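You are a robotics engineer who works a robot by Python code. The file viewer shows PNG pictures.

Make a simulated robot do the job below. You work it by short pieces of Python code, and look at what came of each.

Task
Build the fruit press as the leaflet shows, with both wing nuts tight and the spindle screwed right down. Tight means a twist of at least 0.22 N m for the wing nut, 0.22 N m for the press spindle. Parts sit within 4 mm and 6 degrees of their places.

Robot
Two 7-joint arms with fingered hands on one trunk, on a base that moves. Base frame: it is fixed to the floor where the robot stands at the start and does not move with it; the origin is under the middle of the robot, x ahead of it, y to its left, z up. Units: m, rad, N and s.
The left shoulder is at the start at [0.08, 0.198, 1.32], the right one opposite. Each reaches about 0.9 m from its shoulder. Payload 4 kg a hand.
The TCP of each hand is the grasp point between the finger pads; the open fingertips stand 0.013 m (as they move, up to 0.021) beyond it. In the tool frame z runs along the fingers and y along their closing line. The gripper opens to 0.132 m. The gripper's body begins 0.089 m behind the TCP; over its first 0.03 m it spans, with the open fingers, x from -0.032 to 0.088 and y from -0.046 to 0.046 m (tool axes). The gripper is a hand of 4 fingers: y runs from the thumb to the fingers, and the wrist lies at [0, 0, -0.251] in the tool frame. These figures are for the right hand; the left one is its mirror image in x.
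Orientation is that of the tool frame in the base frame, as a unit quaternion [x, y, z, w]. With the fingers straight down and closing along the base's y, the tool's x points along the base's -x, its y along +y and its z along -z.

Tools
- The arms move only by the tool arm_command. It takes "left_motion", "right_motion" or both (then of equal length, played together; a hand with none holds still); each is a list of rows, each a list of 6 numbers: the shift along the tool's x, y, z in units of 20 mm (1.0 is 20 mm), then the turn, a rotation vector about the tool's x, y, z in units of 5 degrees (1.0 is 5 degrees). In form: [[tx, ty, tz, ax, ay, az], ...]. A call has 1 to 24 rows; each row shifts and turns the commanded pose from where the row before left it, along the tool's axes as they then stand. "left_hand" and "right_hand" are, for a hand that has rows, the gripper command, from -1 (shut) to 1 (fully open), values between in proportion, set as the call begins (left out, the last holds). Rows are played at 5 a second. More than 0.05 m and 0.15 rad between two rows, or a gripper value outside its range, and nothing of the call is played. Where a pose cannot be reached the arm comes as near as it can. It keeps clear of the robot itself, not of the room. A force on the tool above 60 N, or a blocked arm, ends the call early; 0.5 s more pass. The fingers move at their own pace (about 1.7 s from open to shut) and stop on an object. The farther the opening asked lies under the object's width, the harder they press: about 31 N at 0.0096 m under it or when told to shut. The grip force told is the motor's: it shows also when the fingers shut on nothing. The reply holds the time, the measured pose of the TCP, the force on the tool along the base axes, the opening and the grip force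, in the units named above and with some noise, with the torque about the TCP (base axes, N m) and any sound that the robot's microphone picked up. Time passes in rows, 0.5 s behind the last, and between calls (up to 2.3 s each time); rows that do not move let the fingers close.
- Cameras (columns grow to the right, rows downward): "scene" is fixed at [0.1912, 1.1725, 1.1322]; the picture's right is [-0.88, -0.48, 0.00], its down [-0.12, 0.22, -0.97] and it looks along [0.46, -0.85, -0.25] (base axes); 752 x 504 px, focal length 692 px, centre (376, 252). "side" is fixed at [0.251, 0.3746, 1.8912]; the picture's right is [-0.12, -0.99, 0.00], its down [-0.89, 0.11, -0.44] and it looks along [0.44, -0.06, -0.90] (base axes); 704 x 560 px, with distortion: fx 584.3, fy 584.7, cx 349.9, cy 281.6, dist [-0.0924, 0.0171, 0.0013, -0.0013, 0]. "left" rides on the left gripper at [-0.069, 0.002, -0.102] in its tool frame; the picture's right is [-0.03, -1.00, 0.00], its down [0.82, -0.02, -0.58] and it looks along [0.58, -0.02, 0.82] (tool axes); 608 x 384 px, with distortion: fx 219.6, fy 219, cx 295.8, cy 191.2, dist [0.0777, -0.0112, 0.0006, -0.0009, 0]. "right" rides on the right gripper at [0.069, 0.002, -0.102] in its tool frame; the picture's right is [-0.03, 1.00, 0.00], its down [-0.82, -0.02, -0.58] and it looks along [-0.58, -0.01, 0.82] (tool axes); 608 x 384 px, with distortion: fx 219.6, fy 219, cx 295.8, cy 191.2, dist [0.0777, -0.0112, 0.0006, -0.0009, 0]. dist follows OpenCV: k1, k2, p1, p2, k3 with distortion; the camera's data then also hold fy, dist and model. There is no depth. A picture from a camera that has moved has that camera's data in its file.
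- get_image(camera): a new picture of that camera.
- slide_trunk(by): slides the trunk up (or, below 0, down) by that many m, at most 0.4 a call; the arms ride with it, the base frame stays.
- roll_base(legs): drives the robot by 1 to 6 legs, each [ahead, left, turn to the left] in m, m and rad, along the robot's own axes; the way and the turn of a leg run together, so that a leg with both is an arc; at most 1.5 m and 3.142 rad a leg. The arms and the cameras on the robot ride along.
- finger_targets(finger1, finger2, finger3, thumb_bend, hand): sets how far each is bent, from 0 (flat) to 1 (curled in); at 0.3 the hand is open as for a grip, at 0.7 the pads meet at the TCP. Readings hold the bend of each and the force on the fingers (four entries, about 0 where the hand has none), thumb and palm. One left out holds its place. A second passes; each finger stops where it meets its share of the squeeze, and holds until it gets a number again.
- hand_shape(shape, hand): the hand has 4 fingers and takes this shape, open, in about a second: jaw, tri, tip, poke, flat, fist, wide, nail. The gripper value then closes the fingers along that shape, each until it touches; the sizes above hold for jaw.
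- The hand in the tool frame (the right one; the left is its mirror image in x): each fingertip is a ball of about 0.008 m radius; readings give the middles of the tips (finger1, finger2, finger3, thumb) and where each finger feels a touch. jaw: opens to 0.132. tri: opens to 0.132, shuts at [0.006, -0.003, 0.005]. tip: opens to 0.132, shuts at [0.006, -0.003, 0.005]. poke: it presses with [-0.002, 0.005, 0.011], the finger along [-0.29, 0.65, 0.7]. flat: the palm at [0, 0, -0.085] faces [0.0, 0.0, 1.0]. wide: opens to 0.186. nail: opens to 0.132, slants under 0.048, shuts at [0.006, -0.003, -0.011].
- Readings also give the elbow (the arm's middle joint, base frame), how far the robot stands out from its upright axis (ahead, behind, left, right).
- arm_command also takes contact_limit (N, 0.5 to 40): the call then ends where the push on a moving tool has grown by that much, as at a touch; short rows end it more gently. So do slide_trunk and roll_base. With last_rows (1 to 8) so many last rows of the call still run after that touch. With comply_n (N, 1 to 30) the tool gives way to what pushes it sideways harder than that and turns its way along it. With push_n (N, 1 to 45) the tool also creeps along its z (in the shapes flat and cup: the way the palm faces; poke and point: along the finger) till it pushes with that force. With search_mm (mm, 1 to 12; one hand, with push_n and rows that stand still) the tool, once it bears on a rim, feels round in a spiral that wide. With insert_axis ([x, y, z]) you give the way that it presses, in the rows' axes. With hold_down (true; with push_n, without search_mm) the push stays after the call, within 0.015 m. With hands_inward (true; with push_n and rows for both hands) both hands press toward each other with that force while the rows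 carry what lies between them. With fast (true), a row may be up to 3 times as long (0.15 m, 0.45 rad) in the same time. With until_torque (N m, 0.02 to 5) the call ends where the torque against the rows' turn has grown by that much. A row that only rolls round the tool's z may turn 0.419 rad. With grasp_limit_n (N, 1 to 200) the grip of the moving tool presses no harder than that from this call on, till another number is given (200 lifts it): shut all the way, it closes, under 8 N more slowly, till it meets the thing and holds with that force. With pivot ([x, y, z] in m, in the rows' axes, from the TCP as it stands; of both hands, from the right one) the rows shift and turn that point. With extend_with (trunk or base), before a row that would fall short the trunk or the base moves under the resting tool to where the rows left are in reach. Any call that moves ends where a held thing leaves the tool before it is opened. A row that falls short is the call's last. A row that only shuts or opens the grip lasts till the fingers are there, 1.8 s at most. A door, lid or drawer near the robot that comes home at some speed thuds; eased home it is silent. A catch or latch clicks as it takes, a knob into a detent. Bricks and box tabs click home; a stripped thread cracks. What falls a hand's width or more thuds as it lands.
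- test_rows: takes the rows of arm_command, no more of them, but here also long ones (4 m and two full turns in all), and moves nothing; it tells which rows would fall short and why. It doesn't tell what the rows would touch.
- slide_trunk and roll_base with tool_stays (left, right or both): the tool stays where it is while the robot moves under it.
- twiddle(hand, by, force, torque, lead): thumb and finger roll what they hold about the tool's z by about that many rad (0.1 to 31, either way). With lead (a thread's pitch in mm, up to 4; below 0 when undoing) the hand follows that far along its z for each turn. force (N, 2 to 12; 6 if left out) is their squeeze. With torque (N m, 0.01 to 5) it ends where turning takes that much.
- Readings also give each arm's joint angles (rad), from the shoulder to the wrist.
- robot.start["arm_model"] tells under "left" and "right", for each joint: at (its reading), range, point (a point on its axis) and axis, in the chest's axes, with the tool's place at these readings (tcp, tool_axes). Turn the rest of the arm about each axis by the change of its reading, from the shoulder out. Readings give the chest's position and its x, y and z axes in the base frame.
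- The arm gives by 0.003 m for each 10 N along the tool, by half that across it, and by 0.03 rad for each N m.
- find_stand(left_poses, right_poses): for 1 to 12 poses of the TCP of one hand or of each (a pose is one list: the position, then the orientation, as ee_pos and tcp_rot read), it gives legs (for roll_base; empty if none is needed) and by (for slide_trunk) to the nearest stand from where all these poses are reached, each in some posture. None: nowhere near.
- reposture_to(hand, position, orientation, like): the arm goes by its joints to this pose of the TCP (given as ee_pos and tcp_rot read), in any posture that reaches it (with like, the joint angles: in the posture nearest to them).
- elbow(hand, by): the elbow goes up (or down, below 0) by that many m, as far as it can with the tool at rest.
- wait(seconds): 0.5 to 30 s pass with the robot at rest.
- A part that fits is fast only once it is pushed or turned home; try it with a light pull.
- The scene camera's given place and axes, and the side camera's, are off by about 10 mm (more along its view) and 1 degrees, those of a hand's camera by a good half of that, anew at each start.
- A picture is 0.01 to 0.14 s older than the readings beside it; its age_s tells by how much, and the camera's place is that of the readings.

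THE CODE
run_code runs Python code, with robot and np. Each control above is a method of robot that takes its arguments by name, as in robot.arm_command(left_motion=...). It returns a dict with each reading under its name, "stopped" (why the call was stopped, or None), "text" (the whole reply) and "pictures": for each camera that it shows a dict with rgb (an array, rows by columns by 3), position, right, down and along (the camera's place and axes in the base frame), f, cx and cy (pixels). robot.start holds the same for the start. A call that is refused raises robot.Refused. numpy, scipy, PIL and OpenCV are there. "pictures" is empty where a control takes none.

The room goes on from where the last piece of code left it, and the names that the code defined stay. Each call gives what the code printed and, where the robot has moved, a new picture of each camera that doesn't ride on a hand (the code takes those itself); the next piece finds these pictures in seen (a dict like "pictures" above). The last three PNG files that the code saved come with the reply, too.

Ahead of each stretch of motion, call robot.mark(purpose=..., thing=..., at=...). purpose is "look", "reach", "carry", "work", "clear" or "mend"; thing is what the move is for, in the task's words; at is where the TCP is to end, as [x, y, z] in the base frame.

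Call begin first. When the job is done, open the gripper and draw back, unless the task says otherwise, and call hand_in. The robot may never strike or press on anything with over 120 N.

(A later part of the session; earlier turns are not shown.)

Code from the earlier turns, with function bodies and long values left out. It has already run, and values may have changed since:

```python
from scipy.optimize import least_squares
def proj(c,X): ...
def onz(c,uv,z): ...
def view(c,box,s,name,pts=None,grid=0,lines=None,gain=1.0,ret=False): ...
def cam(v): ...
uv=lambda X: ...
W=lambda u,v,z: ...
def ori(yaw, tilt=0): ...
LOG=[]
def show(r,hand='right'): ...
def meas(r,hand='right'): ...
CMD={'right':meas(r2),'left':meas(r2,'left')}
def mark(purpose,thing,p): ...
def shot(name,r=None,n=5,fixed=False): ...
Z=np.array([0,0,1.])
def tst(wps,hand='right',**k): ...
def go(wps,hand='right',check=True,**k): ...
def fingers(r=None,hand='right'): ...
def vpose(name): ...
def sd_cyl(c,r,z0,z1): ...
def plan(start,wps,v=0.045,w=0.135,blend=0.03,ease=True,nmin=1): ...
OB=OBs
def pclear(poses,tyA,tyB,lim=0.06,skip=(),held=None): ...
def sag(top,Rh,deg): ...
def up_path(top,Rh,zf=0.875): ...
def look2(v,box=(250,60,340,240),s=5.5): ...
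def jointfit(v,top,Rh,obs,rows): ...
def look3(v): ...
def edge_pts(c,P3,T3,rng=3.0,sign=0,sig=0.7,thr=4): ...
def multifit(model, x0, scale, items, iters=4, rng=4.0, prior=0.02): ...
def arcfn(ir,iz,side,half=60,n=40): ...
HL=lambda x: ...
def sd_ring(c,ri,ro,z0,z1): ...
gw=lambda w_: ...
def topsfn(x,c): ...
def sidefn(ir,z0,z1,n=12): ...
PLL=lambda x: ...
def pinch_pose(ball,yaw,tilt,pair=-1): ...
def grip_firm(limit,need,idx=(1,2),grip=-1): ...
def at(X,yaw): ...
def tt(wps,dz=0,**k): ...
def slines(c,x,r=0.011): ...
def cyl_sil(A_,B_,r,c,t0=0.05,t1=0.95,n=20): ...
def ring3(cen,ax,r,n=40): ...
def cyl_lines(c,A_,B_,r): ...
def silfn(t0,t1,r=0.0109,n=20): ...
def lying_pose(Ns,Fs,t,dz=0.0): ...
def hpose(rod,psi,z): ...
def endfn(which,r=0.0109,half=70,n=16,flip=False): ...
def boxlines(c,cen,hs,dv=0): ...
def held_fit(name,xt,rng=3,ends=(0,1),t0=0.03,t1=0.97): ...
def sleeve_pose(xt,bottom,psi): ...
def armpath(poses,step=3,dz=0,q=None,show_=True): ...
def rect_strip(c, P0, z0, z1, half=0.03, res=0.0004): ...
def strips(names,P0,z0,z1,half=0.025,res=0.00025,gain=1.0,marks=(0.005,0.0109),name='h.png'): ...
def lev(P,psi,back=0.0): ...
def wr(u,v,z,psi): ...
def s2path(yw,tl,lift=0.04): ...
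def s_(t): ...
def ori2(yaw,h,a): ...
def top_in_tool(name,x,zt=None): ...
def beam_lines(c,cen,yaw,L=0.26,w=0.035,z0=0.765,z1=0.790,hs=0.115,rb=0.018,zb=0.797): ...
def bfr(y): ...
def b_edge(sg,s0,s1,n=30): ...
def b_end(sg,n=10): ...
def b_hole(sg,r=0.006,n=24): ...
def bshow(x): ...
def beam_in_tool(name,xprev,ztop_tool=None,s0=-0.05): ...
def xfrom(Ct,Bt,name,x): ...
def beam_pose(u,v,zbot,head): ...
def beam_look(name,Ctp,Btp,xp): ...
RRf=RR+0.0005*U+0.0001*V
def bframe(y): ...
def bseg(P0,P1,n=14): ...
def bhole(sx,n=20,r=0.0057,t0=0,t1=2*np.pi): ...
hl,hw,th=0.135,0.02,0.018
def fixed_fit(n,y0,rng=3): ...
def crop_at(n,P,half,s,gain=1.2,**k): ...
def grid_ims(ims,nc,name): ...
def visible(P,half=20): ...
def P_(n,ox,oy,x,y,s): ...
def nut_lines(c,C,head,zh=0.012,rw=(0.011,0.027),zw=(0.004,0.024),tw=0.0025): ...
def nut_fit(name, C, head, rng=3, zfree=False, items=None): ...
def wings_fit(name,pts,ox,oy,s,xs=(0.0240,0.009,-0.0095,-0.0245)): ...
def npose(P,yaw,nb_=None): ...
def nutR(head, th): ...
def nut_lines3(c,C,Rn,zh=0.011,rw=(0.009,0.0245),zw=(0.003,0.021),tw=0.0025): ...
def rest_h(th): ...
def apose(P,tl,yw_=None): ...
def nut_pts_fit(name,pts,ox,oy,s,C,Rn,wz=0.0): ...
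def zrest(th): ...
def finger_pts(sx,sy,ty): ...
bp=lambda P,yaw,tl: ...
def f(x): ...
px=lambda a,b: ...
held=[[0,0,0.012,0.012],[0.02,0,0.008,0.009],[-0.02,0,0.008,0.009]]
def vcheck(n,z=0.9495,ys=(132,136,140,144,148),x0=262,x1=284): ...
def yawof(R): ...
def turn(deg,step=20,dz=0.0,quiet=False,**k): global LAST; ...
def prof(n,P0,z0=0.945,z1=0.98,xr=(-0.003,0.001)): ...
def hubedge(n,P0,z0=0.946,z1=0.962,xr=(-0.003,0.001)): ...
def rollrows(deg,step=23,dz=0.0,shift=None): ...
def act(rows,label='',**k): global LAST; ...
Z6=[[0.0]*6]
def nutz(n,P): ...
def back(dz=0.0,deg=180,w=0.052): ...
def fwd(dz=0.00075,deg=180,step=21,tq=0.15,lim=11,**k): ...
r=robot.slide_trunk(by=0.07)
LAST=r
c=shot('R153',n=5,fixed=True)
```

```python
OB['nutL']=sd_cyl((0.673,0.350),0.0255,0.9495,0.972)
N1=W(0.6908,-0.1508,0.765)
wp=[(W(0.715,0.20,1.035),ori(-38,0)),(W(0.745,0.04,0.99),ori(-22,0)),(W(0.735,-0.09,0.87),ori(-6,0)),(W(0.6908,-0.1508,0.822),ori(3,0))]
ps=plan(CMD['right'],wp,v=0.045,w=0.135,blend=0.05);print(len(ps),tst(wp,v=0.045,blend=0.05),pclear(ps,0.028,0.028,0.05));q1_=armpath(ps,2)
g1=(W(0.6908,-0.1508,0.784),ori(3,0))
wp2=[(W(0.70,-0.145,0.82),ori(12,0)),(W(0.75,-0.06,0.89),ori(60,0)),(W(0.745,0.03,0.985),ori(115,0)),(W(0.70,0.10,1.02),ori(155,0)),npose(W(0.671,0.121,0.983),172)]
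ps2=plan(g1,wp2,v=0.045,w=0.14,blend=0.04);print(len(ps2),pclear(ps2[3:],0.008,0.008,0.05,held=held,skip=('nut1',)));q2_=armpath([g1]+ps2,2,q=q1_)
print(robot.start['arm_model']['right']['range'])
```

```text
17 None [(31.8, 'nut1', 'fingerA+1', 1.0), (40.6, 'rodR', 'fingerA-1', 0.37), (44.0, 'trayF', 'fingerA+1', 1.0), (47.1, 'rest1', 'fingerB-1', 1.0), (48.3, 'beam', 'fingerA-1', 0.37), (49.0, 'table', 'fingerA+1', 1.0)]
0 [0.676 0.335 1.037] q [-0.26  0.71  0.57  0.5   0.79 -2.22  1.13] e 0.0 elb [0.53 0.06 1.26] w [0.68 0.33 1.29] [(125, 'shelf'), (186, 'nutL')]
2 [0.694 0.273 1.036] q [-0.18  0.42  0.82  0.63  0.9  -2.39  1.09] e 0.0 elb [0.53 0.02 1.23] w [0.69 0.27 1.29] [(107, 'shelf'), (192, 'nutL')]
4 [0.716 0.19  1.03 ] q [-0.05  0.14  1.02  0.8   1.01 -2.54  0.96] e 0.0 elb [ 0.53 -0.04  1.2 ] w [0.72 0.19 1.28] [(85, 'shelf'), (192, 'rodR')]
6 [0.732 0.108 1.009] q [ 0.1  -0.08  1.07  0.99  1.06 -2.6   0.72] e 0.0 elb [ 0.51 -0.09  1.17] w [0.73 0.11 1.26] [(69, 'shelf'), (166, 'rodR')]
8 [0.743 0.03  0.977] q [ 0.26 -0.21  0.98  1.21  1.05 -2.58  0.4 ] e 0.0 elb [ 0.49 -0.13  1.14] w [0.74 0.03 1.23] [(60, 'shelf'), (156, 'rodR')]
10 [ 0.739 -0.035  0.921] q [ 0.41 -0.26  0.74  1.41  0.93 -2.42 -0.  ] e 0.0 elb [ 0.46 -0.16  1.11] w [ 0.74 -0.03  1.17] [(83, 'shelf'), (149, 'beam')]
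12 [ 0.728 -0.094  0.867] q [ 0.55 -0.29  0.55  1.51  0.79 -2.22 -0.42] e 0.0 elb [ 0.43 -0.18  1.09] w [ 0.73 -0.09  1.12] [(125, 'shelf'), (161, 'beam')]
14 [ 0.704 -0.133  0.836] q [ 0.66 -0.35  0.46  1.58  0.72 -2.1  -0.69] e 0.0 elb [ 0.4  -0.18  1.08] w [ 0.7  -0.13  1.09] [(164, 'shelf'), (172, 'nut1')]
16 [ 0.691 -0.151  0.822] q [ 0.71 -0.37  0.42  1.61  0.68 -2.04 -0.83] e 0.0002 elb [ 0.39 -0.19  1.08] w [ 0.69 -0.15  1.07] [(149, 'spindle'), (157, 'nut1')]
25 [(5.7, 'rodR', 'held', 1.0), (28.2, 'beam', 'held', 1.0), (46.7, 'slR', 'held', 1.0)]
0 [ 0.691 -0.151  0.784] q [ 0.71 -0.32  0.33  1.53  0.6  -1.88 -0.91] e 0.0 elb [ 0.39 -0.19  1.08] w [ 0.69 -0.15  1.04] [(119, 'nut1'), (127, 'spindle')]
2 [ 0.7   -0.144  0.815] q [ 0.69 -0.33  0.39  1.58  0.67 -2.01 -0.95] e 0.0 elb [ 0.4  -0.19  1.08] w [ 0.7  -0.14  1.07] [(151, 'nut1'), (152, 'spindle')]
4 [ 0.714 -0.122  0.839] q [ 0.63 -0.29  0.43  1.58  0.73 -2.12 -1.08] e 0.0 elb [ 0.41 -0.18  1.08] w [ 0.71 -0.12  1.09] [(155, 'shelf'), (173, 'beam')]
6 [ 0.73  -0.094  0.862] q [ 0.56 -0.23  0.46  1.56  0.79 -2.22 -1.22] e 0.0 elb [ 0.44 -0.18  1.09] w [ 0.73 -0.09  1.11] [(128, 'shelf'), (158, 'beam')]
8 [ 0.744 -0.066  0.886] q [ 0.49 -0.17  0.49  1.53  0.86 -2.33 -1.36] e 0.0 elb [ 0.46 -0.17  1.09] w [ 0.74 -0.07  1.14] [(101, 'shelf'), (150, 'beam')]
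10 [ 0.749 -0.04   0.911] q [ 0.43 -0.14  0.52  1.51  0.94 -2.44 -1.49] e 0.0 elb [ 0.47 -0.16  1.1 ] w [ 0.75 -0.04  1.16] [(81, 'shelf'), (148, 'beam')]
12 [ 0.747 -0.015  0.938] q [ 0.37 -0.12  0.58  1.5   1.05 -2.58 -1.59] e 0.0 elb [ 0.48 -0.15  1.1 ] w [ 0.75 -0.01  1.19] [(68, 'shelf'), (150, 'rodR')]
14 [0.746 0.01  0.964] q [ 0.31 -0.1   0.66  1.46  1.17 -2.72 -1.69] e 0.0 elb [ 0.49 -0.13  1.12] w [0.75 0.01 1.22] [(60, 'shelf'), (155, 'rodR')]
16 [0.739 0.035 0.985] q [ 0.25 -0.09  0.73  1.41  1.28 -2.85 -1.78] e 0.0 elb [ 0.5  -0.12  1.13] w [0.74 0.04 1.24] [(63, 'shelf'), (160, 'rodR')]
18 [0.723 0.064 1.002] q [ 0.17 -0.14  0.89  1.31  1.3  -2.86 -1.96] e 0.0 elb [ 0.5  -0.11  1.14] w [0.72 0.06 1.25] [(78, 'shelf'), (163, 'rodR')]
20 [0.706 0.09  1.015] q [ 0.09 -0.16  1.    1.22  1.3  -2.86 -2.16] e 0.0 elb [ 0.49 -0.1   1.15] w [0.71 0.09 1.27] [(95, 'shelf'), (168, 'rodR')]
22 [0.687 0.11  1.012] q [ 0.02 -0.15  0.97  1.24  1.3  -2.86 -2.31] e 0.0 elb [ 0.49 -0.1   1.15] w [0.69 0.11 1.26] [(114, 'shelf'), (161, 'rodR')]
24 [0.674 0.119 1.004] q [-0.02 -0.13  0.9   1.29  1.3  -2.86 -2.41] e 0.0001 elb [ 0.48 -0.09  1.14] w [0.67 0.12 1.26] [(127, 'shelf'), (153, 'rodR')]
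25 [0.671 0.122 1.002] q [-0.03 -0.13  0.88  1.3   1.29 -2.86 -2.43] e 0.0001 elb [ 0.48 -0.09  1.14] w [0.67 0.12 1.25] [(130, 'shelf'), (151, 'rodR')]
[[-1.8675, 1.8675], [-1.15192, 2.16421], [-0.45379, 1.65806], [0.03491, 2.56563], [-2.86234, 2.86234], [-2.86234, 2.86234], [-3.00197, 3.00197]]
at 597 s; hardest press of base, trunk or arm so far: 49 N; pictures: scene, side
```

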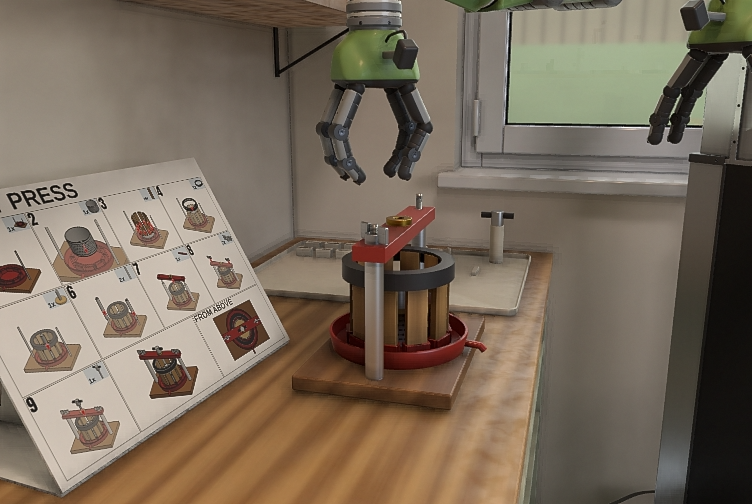

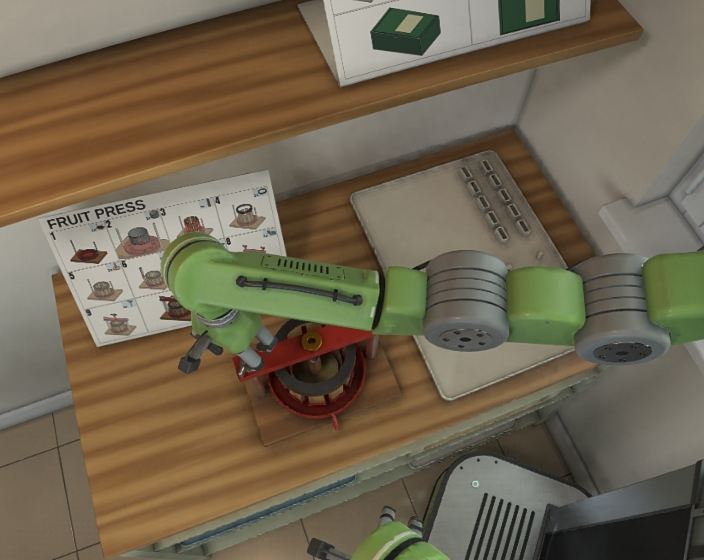

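```python
mark('reach','wing nut',W(0.6908,-0.1508,0.784))
wp[-1]=(W(0.6908,-0.1508,0.815),ori(3,0))
r=go(wp,v=0.045,w=0.135,blend=0.05)
c=shot('R154',n=6,fixed=True)
Cn1=W(0.6908,-0.1508,0.7654);Rn1=nutR(3,0)
view(c,(240,120,350,220),9,'a.png',gain=1.3,lines=nut_lines3(c,Cn1,Rn1,zh=0.012))
view(c,(240,120,350,220),9,'b.png',gain=1.3,grid=5)
```

```text
t 601.2 stop None uvz [ 0.6938 -0.152   0.8171] F [0.0, 0.3, 0.4] T [-0.01, 0.02, 0.01] w 0.0417 g 0.0 q [0.707, -0.394, 0.494, 1.531, 0.661, -2.002, -0.843]
  err mm [ 3.  -1.2  2.1] deg [0.01 0.11 0.04] {"right joints allow a turn about the tool's z of": [3.84, -2.094], 'hardest press of base, trunk or arm so far': '49 N', 'stops so far': 1}
at 601 s; hardest press of base, trunk or arm so far: 49 N; pictures: scene, side, a.png, b.png
```

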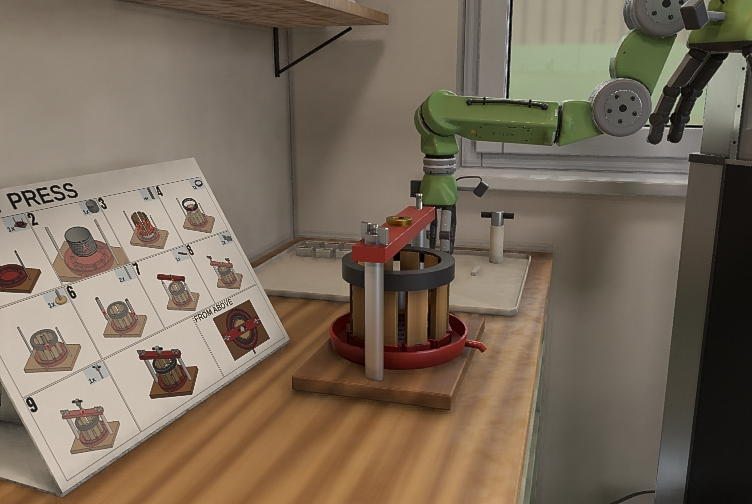

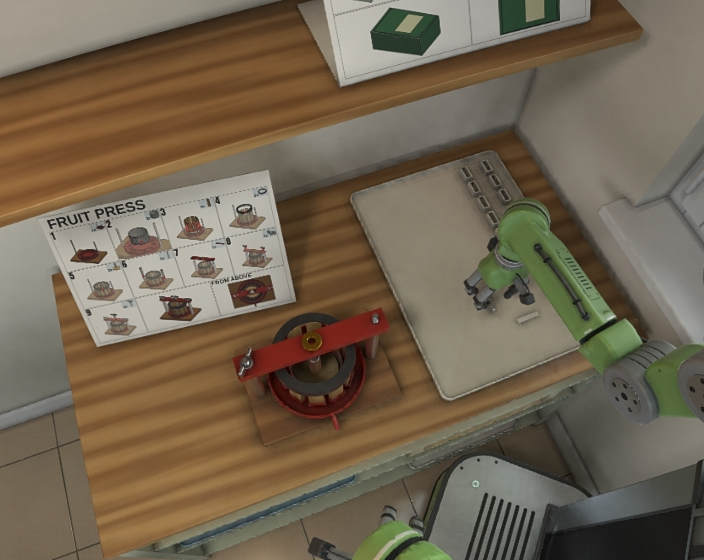

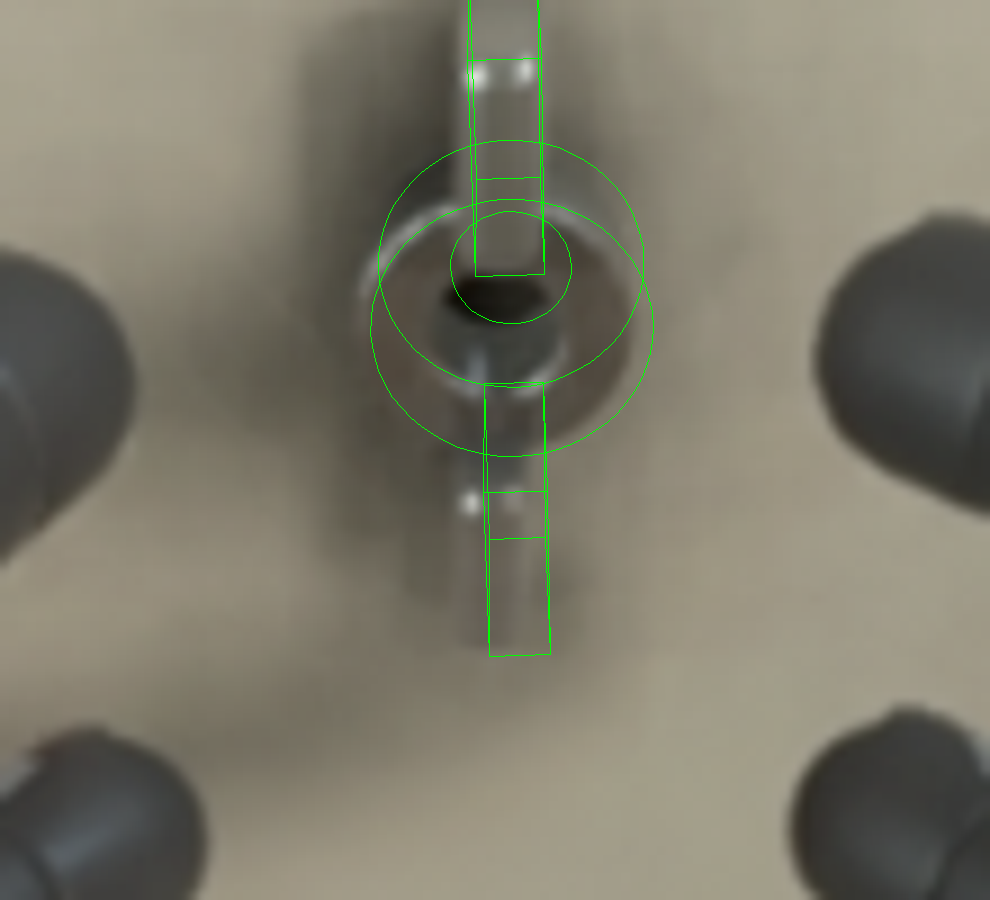

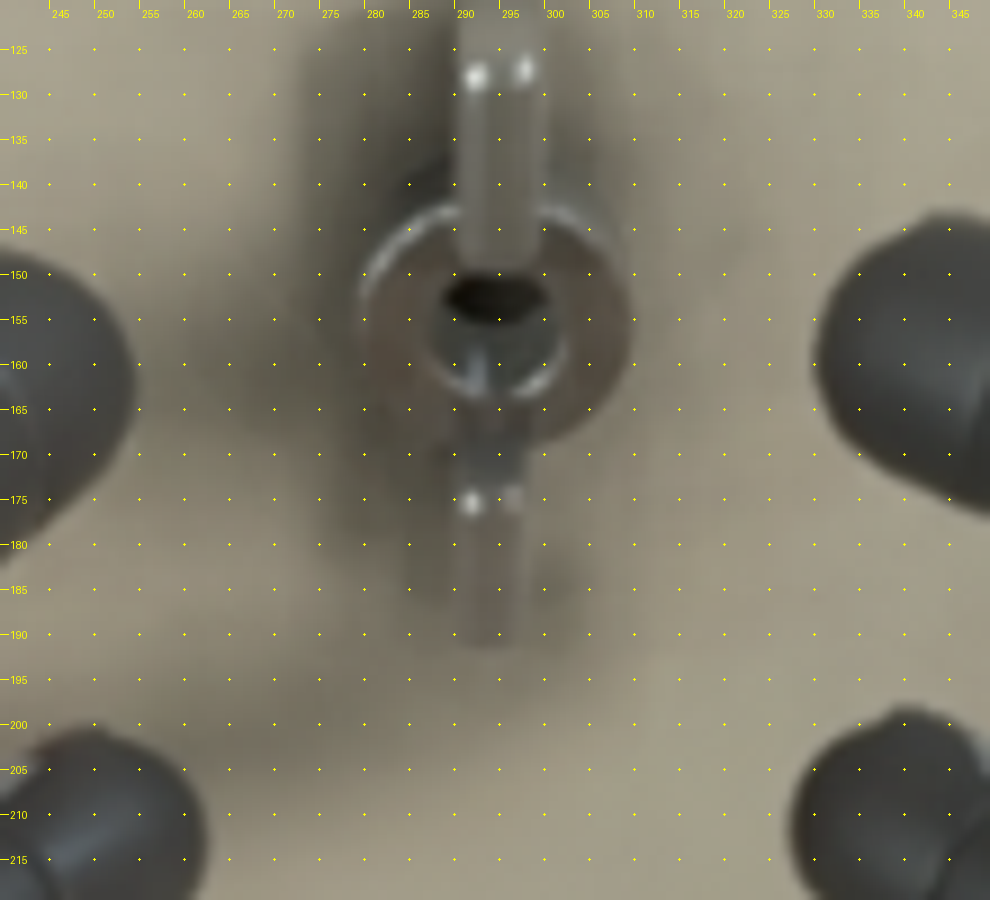

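```python
obs=np.array([(295.2,126.3),(294.9,149.5),(294.5,156.2),(294.2,174.3),(293.7,191.5)])
M=np.array([(-0.0245,0,0.021),(-0.009,0,0.021),(0,0,0.012),(0.009,0,0.021),(0.0245,0,0.021)])
def f(x):
    R_=nutR(x[2],0);C=W(x[0],x[1],0.7654+x[3])
    return np.r_[(proj(c,C+M@R_.T)-obs).ravel(),x[3]*1500]
so=least_squares(f,[0.69,-0.15,3,0],x_scale=[.001,.001,1,.001]);print(so.x,so.fun.round(1))
hd1=so.x[2];Cn1=W(so.x[0],so.x[1],0.7654)
pv,_=vpose('R154');pm=meas(LAST)[0];print('view-cmd',uv(pv-CMD['right'][0]),'meas-cmd',uv(pm-CMD['right'][0]))
e=pv-CMD['right'][0]
G=Cn1+0.0187*Z-e*np.array([0.85,0.85,0.6])
r=go([(G,ori(hd1,0))],v=0.02,grip=gw(0.026),contact_limit=4,hold=1);fingers()
c=shot('R155',n=6)
p,R=meas(r)
view(c,(220,120,380,270),6,'a.png',gain=1.3,lines=nut_lines3(c,Cn1,nutR(hd1,0),zh=0.012),pts=proj(c,np.array([p+R@np.array(t) for t in r['right_fingertips']])))
```

```text
[ 0.6907 -0.1522  0.1829 -0.0001] [ 0.1 -0.4 -0.1  0.3 -0.   0.1 -0.  -0.4  0.1  0.6 -0.1]
view-cmd [ 0.0038 -0.0016  0.0022] meas-cmd [ 0.003  -0.0012  0.0021]
t 602.9 stop None uvz [ 0.6897 -0.1511  0.7862] F [0.8, -0.3, -0.3] T [-0.01, -0.01, 0.01] w 0.0248 g 0.1 q [0.705, -0.367, 0.429, 1.475, 0.595, -1.868, -0.864]
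  err mm [ 2.2 -0.3  3.4] deg [0.01 0.11 0.19] {"right joints allow a turn about the tool's z of": [3.84, -2.094], 'hardest press of base, trunk or arm so far': '49 N', 'stops so far': 1}
  bend [0.62, 0.62, 0.63, 0.63] forces [0.0, 0.1, 0.0, 0.0, 0.0, 0.0] tips [[0.0182, 0.0217, 0.005], [-0.0181, 0.0218, 0.0054], [-0.0179, -0.0203, 0.0055], [0.0181, -0.021, 0.0056]] touch None
at 603 s; hardest press of base, trunk or arm so far: 49 N; pictures: scene, side, a.png
```

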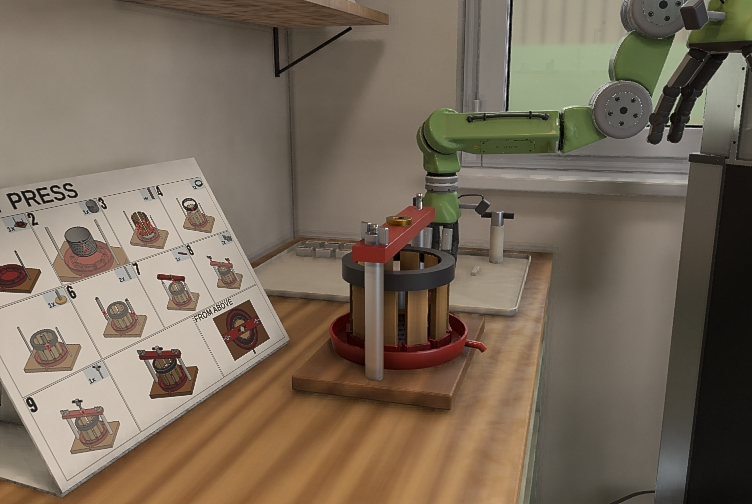

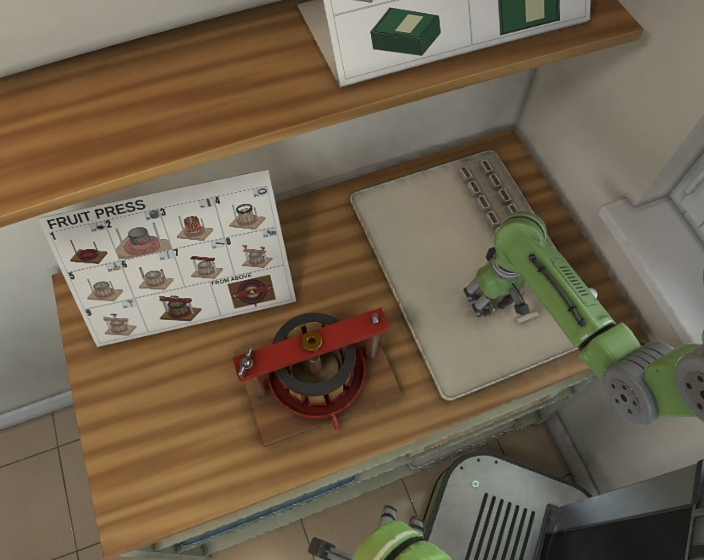

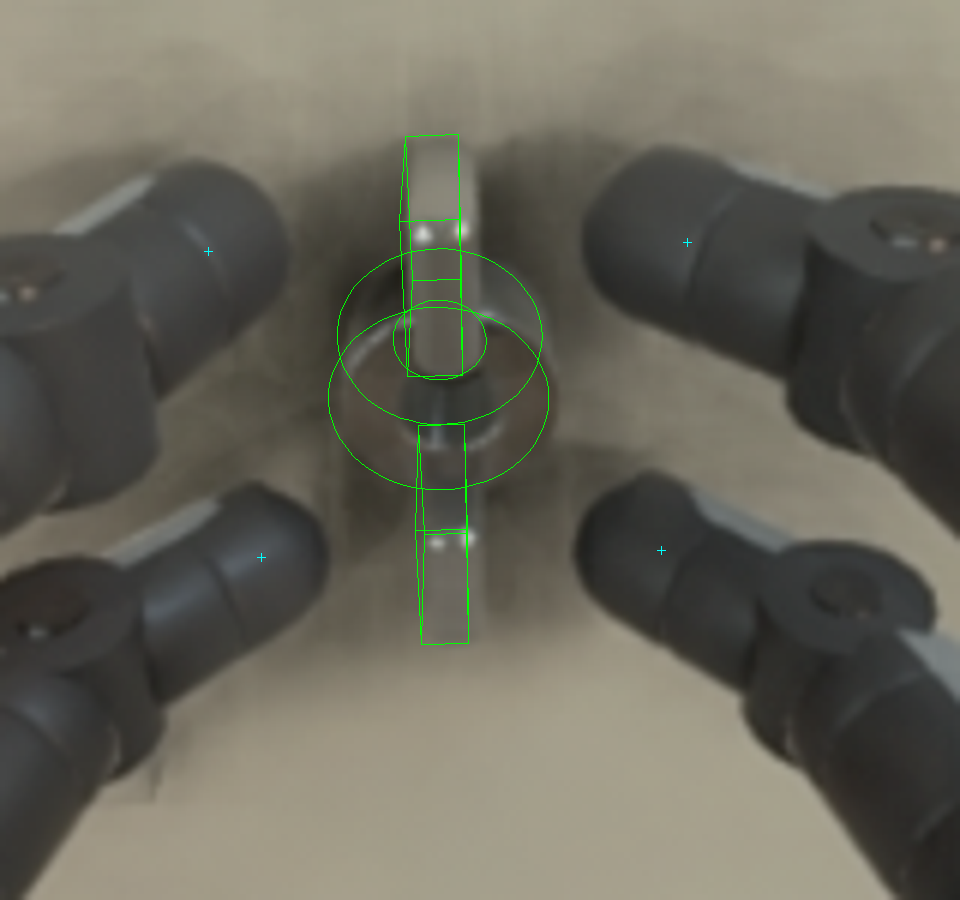

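```python
p0,R0=CMD['right']
r=go([(p0-0.0016*Z,R0)],grip=-1,grasp_limit_n=14,hold=3,quiet=True,check=False)
if min(r['right_finger forces'][i] for i in (0,1,2,4))<6: r=go([],hold=3,quiet=True)
show(r);fingers(r)
c=shot('R156',n=6)
view(c,(220,120,380,270),6,'a.png',gain=1.3)
for ye_ in (172,180,190):
    wp2=[(CMD['right'][0]+W(0.003,0.003,0.035),ori(10,0)),(W(0.75,-0.06,0.89),ori(60,0)),(W(0.745,0.03,0.985),ori(118,0)),(W(0.70,0.10,1.02),ori(ye_-17,0)),npose(W(0.6706,0.1209,0.984),ye_)]
    print(ye_,tst(wp2,v=0.045,w=0.14,blend=0.04))
```

```text
t 604.9 stop None uvz [ 0.6888 -0.1508  0.7839] F [0.1, 0.3, -0.6] T [-0.01, 0.01, 0.01] w 0.0017 g 14.2 q [0.705, -0.367, 0.426, 1.473, 0.592, -1.861, -0.867]
  bend [0.69, 0.7, 0.7, 0.71] forces [12.2, 12.3, 12.0, 0.0, 12.7, 0.1] tips [[0.0184, 0.0104, 0.0046], [-0.0183, 0.0079, 0.005], [-0.0182, -0.0081, 0.0048], [0.0181, -0.0066, 0.0042]] touch [[0.0192, 0.0048, 0.005], [-0.0185, 0.003, 0.0058], [-0.019, -0.0025, 0.0049], [0.0171, -0.0007, 0.0049]]
172 None
180 None
190 None
at 605 s; hardest press of base, trunk or arm so far: 49 N; pictures: scene, side, a.png
```

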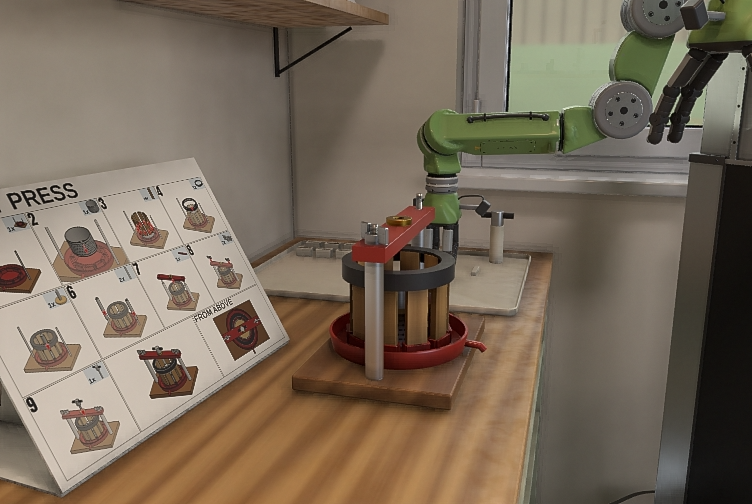

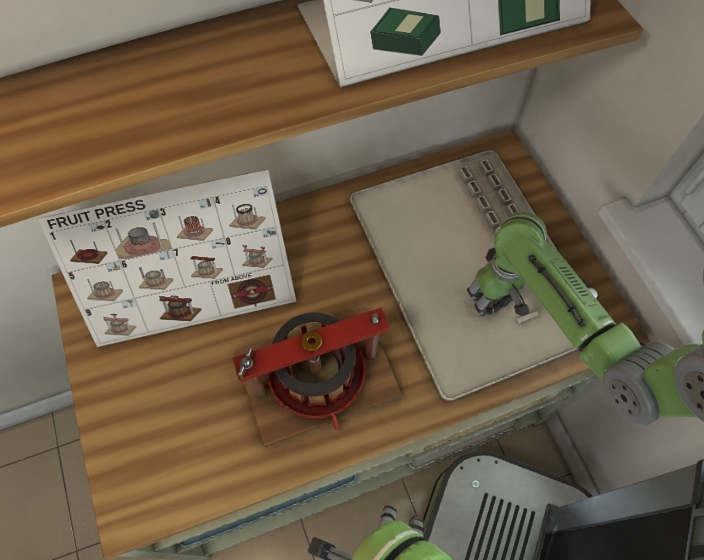

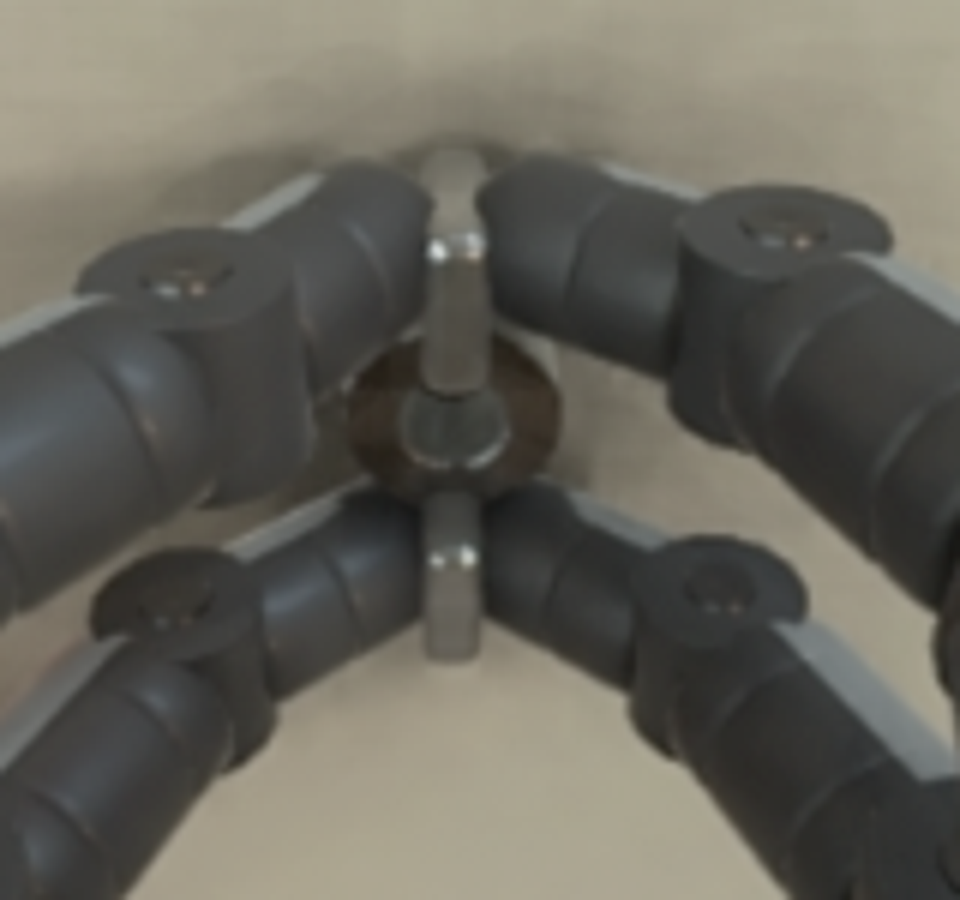

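```python
nb=np.array([-0.0011,0.0009,0.0185]);ye_=185
OB.pop('nut1',None)
wp2=[(CMD['right'][0]+W(0.003,0.003,0.035),ori(10,0)),(W(0.75,-0.06,0.89),ori(60,0)),(W(0.745,0.03,0.985),ori(118,0)),(W(0.70,0.10,1.02),ori(ye_-17,0)),npose(W(0.6700,0.1205,0.9825),ye_)]
mark('carry','wing nut',npose(W(0.6706,0.1209,0.956),ye_)[0])
r=go(wp2,v=0.045,w=0.14,blend=0.04);fingers()
c=shot('R157',n=6,fixed=True)
view(c,(220,90,380,250),6,'a.png',gain=1.3,grid=10)
print(uv(RRf));PR=np.array([RRf[0],RRf[1],0.972])
strips(['R157S'],PR,0.945,1.005,half=0.022,res=0.0001,name='b.png',marks=(0.0045,0.011))
```

```text
t 611.6 stop None uvz [0.6723 0.1211 1.0017] F [-0.3, 0.4, 0.1] T [-0.03, -0.06, 0.04] w 0.0019 g 14.0 q [-0.026, -0.192, 1.047, 1.154, 1.15, -2.704, -2.8]
  err mm [ 1.3 -0.4  0.7] deg [-0.44  0.26  0.24] {"right joints allow a turn about the tool's z of": [6.109, -0.349], 'hardest press of base, trunk or arm so far': '49 N', 'stops so far': 1}
  bend [0.7, 0.7, 0.7, 0.7] forces [11.9, 12.6, 12.2, 0.0, 12.3, 0.0] tips [[0.0181, 0.0089, 0.0041], [-0.0183, 0.0079, 0.005], [-0.0182, -0.0081, 0.0048], [0.0175, -0.0068, 0.005]] touch [[0.0194, 0.0033, 0.0034], [-0.0186, 0.0023, 0.0051], [-0.0184, -0.0029, 0.0055], [0.0187, -0.0023, 0.0056]]
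[0.6717 0.1193 0.972 ]
at 612 s; hardest press of base, trunk or arm so far: 49 N; pictures: scene, side, a.png, b.png
```

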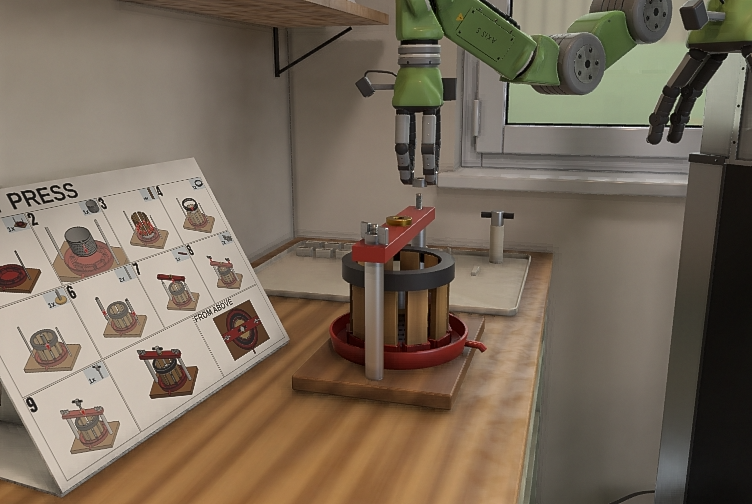

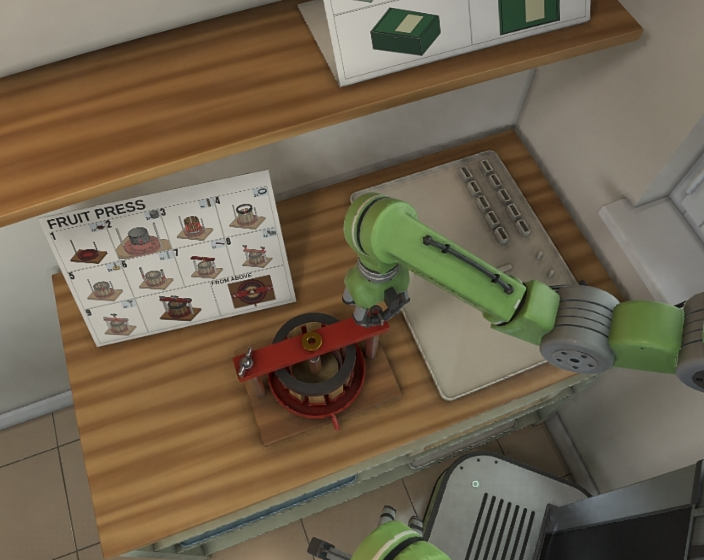

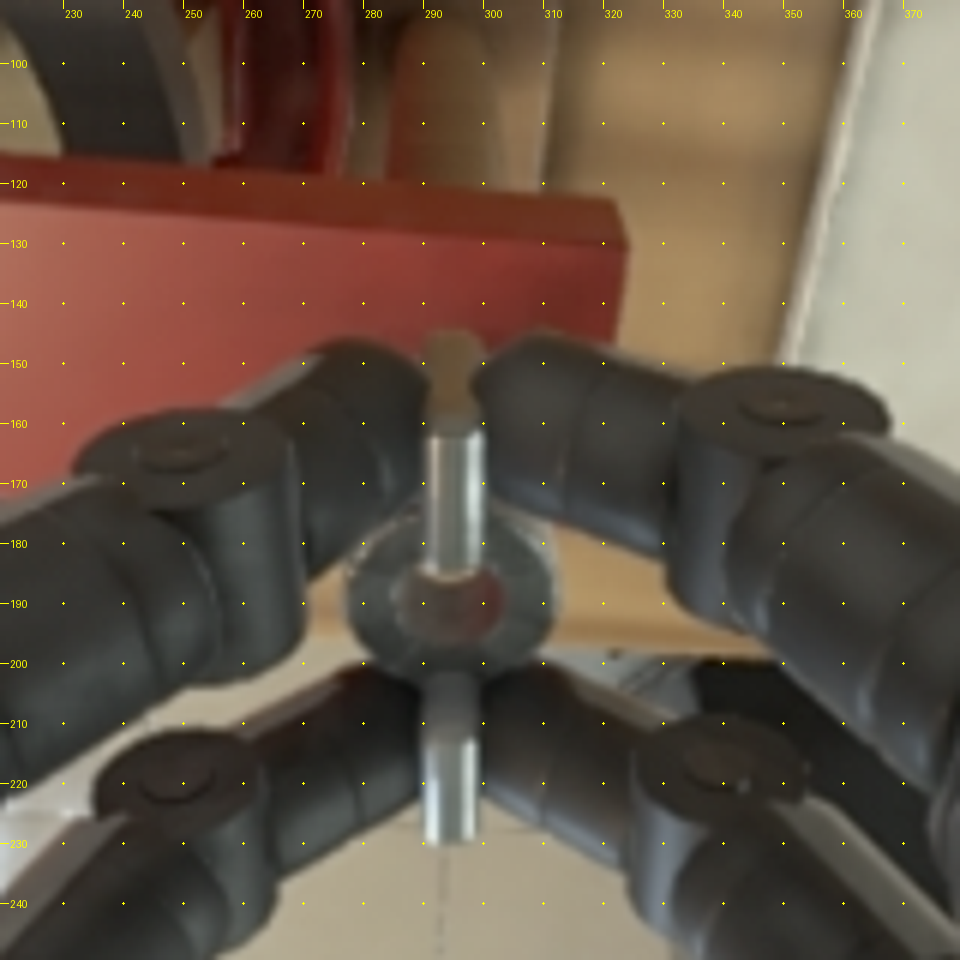

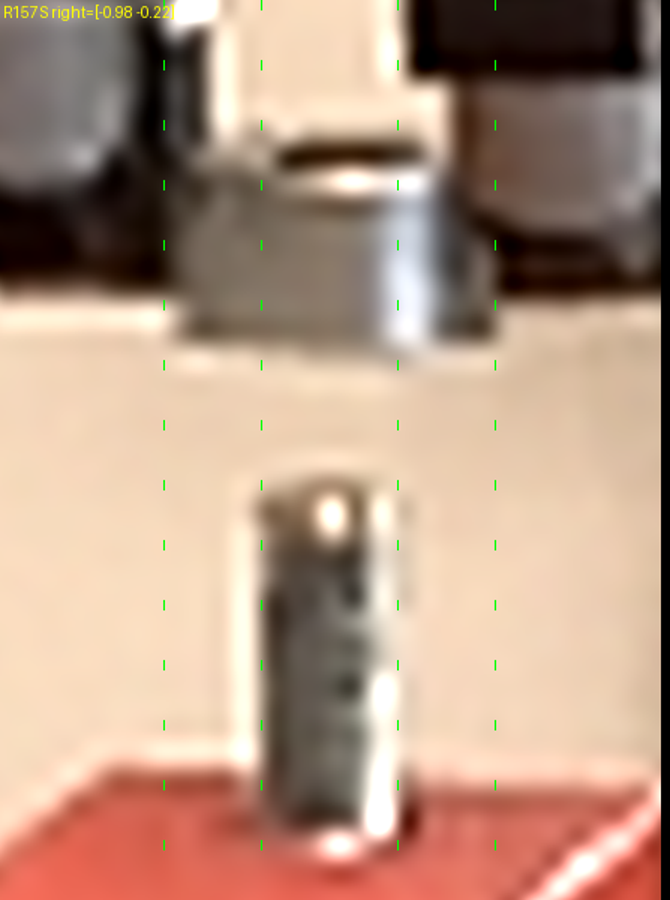

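```python
def vcheckR(n,z=0.9495,ys=(134,137,140,143),x0=312,x1=336):
    c=cam(n);a=c['rgb'].astype(float);o=[]
    for y in ys:
        row=a[y,x0:x1,1];g=np.diff(row);i=int(np.clip(g.argmax(),1,len(g)-2));xs=x0+0.5+(np.arange(i-1,i+2)*g[i-1:i+2]).sum()/g[i-1:i+2].sum()
        o.append(uv(onz(c,(xs,y),z))[:2])
    o=np.array(o);pv,Rv=vpose(n);b=uv(pv+Rv@nb);print('beam end',o.round(4).tolist(),'nut base',b.round(4),'nut-rod v mm',round((b[1]-(np.median(o[:,1])+0.0198))*1000,1))
vcheckR('R157')
print('bore',uv(onz(c,(294.5,190.0),vpose('R157')[0][2]-0.0065)))
cs=cam('R127D');view(cs,(350,295,400,345),16,'b.png',gain=1.1,grid=5,pts=proj(cs,np.array([W(0.6717,0.1193,0.9495),W(0.6717,0.1193,0.972),W(0.6717+hw,0.1193-0.02,0.9495),W(0.6717-hw,0.1193-0.02,0.9495)])))
```

```text
beam end [[0.687, 0.1018], [0.6848, 0.1016], [0.6825, 0.1016], [0.6802, 0.1017]] nut base [0.67   0.1215 0.9842] nut-rod v mm 0.1
bore [0.6693 0.1221 0.9962]
at 612 s; hardest press of base, trunk or arm so far: 49 N; pictures: b.png
```

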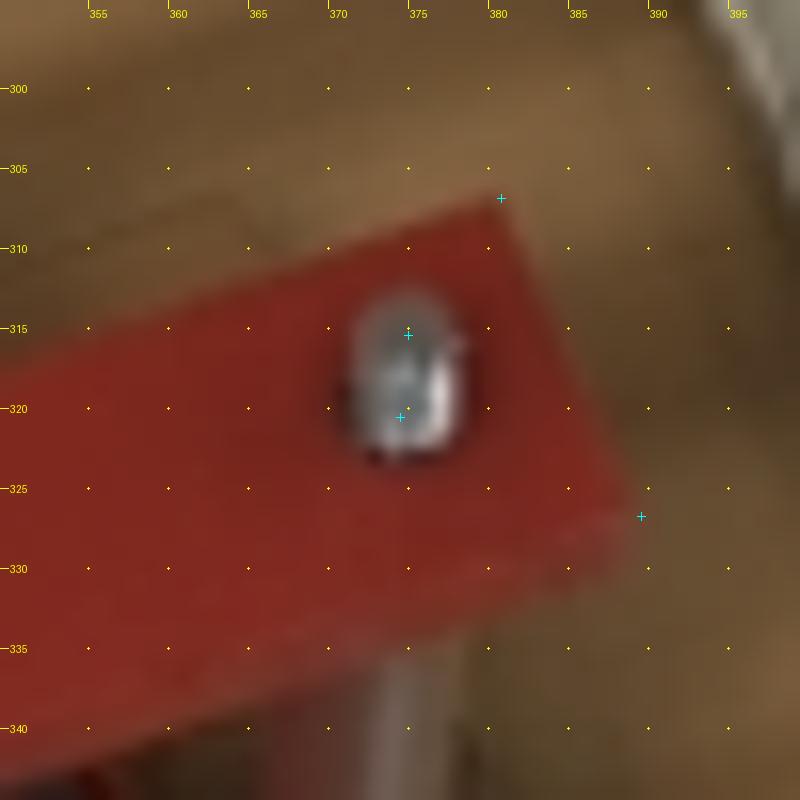

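```python
p0,R0=CMD['right'];pm0=meas(LAST)[0]
r=go([(p0+W(0.0003,-0.0003,-0.008),R0),(p0+W(0.0003,-0.0003,-0.030),R0)],v=0.003,blend=0.001,ease=False,contact_limit=5)
print('moved',(uv(meas(r)[0]-pm0)*1000).round(1))
c=shot('R158',n=5,fixed=True)
strips(['R158S'],PR,0.945,1.005,half=0.022,res=0.0001,name='b.png',marks=(0.0045,0.011))
view(c,(240,130,350,240),8,'a.png',gain=1.3)
```

```text
t 614.6 stop stopped in row 11 (right hand): the force on the tool changed by as much as was asked; the commanded pose now lies on the row's line, as far along as the tool got uvz [0.6743 0.1207 0.9743] F [1.5, -2.1, -0.2] T [0.01, -0.02, -0.01] w 0.0023 g 14.8 q [-0.024, -0.157, 0.906, 1.223, 1.054, -2.594, -2.894]
  err mm [ 3.  -0.5 -0. ] deg [-0.12 -0.11  0.11] {"right joints allow a turn about the tool's z of": [6.109, -0.349], 'hardest press of base, trunk or arm so far': '49 N', 'stops so far': 1}
moved [  1.9  -0.4 -27.4]
at 615 s; hardest press of base, trunk or arm so far: 49 N; pictures: scene, side, b.png, a.png
```

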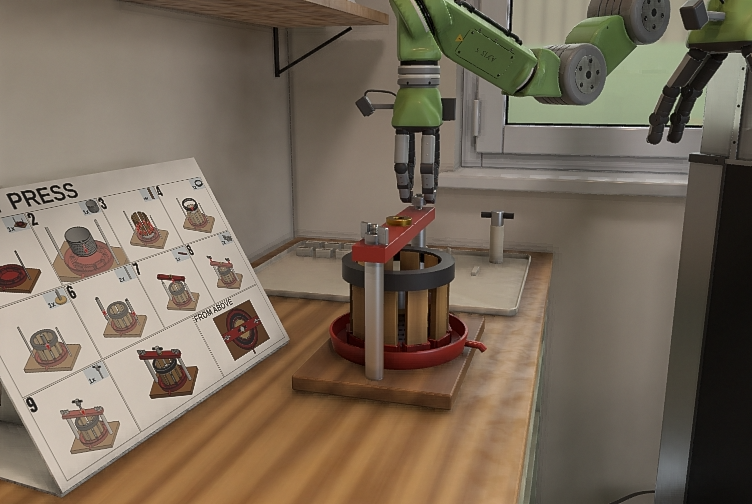

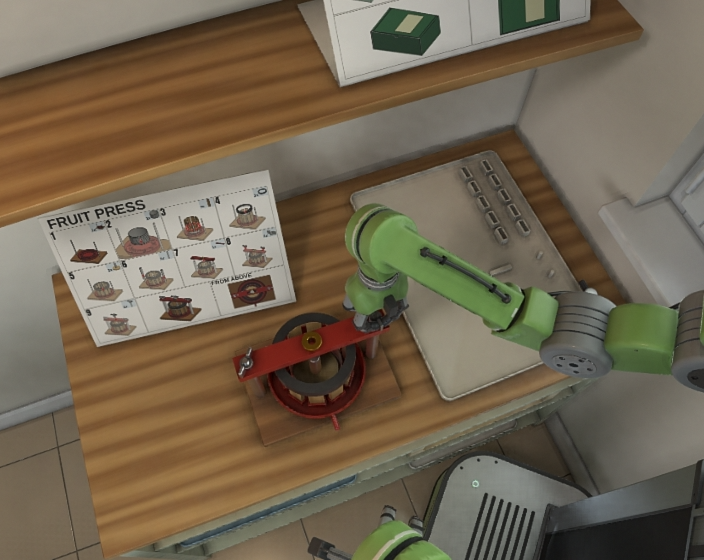

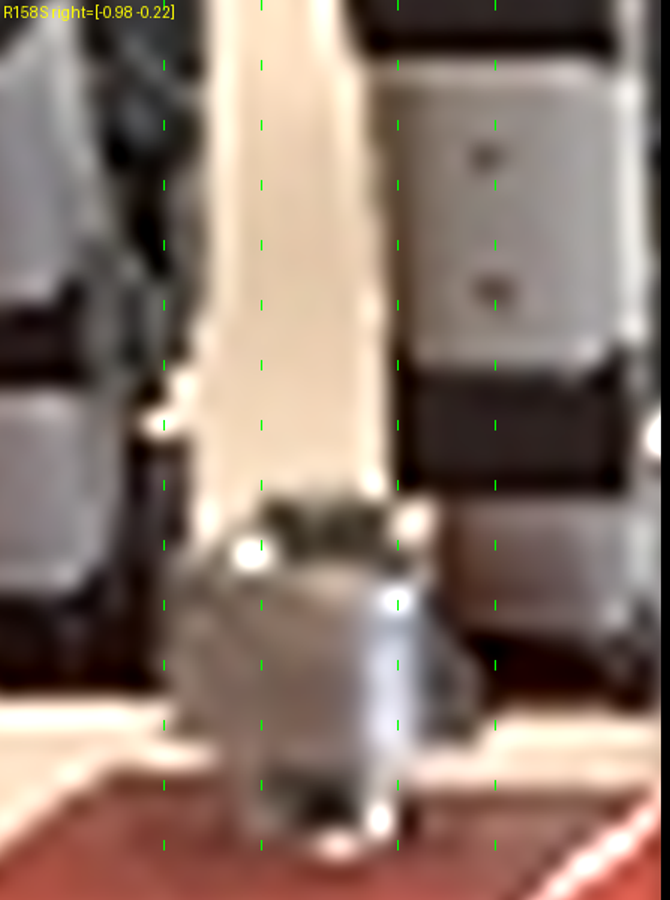

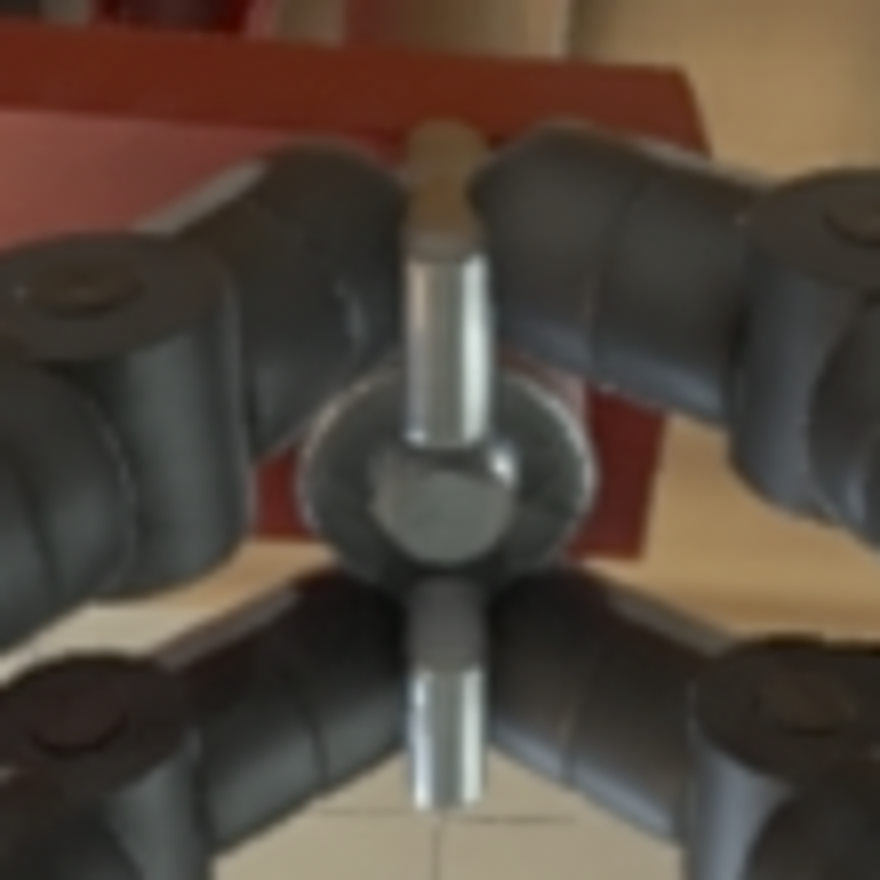

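```python
pv,Rv=vpose('R158');ax_=(onz(c,(295.1,193.9),0.972)-pv)@Rv;print('rod in tool',ax_)
mark('work','wing nut',W(0.672,0.121,0.968))
try:
    r=act(rollrows(332,step=19),'start',push_n=3,until_torque=0.2,pivot=[-0.0011,0.0008,0.0])
except robot.Refused as e_:
    print('refused',e_)
c=shot('R159',n=4,fixed=True)
strips(['R158S','R159S'],PR,0.945,1.005,half=0.022,res=0.00012,name='b.png',marks=(0.0045,0.011))
view(c,(240,130,350,240),8,'a.png',gain=1.3);print(LAST["right joints allow a turn about the tool's z of"])
```

```text
rod in tool [-0.0022  0.0007  0.003 ]
start t 618.8 dt 4.2 uvz [0.6733 0.1219 0.9722] yaw -146.7 F [1.4, -1.2, 1.9] Tz 0.06 w 0.0024 ff [12.5, 14.3, 11.3, 12.9] q [-0.02 -0.42  1.68  0.39  0.68 -2.03  2.52]  
[0.349, -6.109]
at 619 s; hardest press of base, trunk or arm so far: 49 N; pictures: scene, side, b.png, a.png
```

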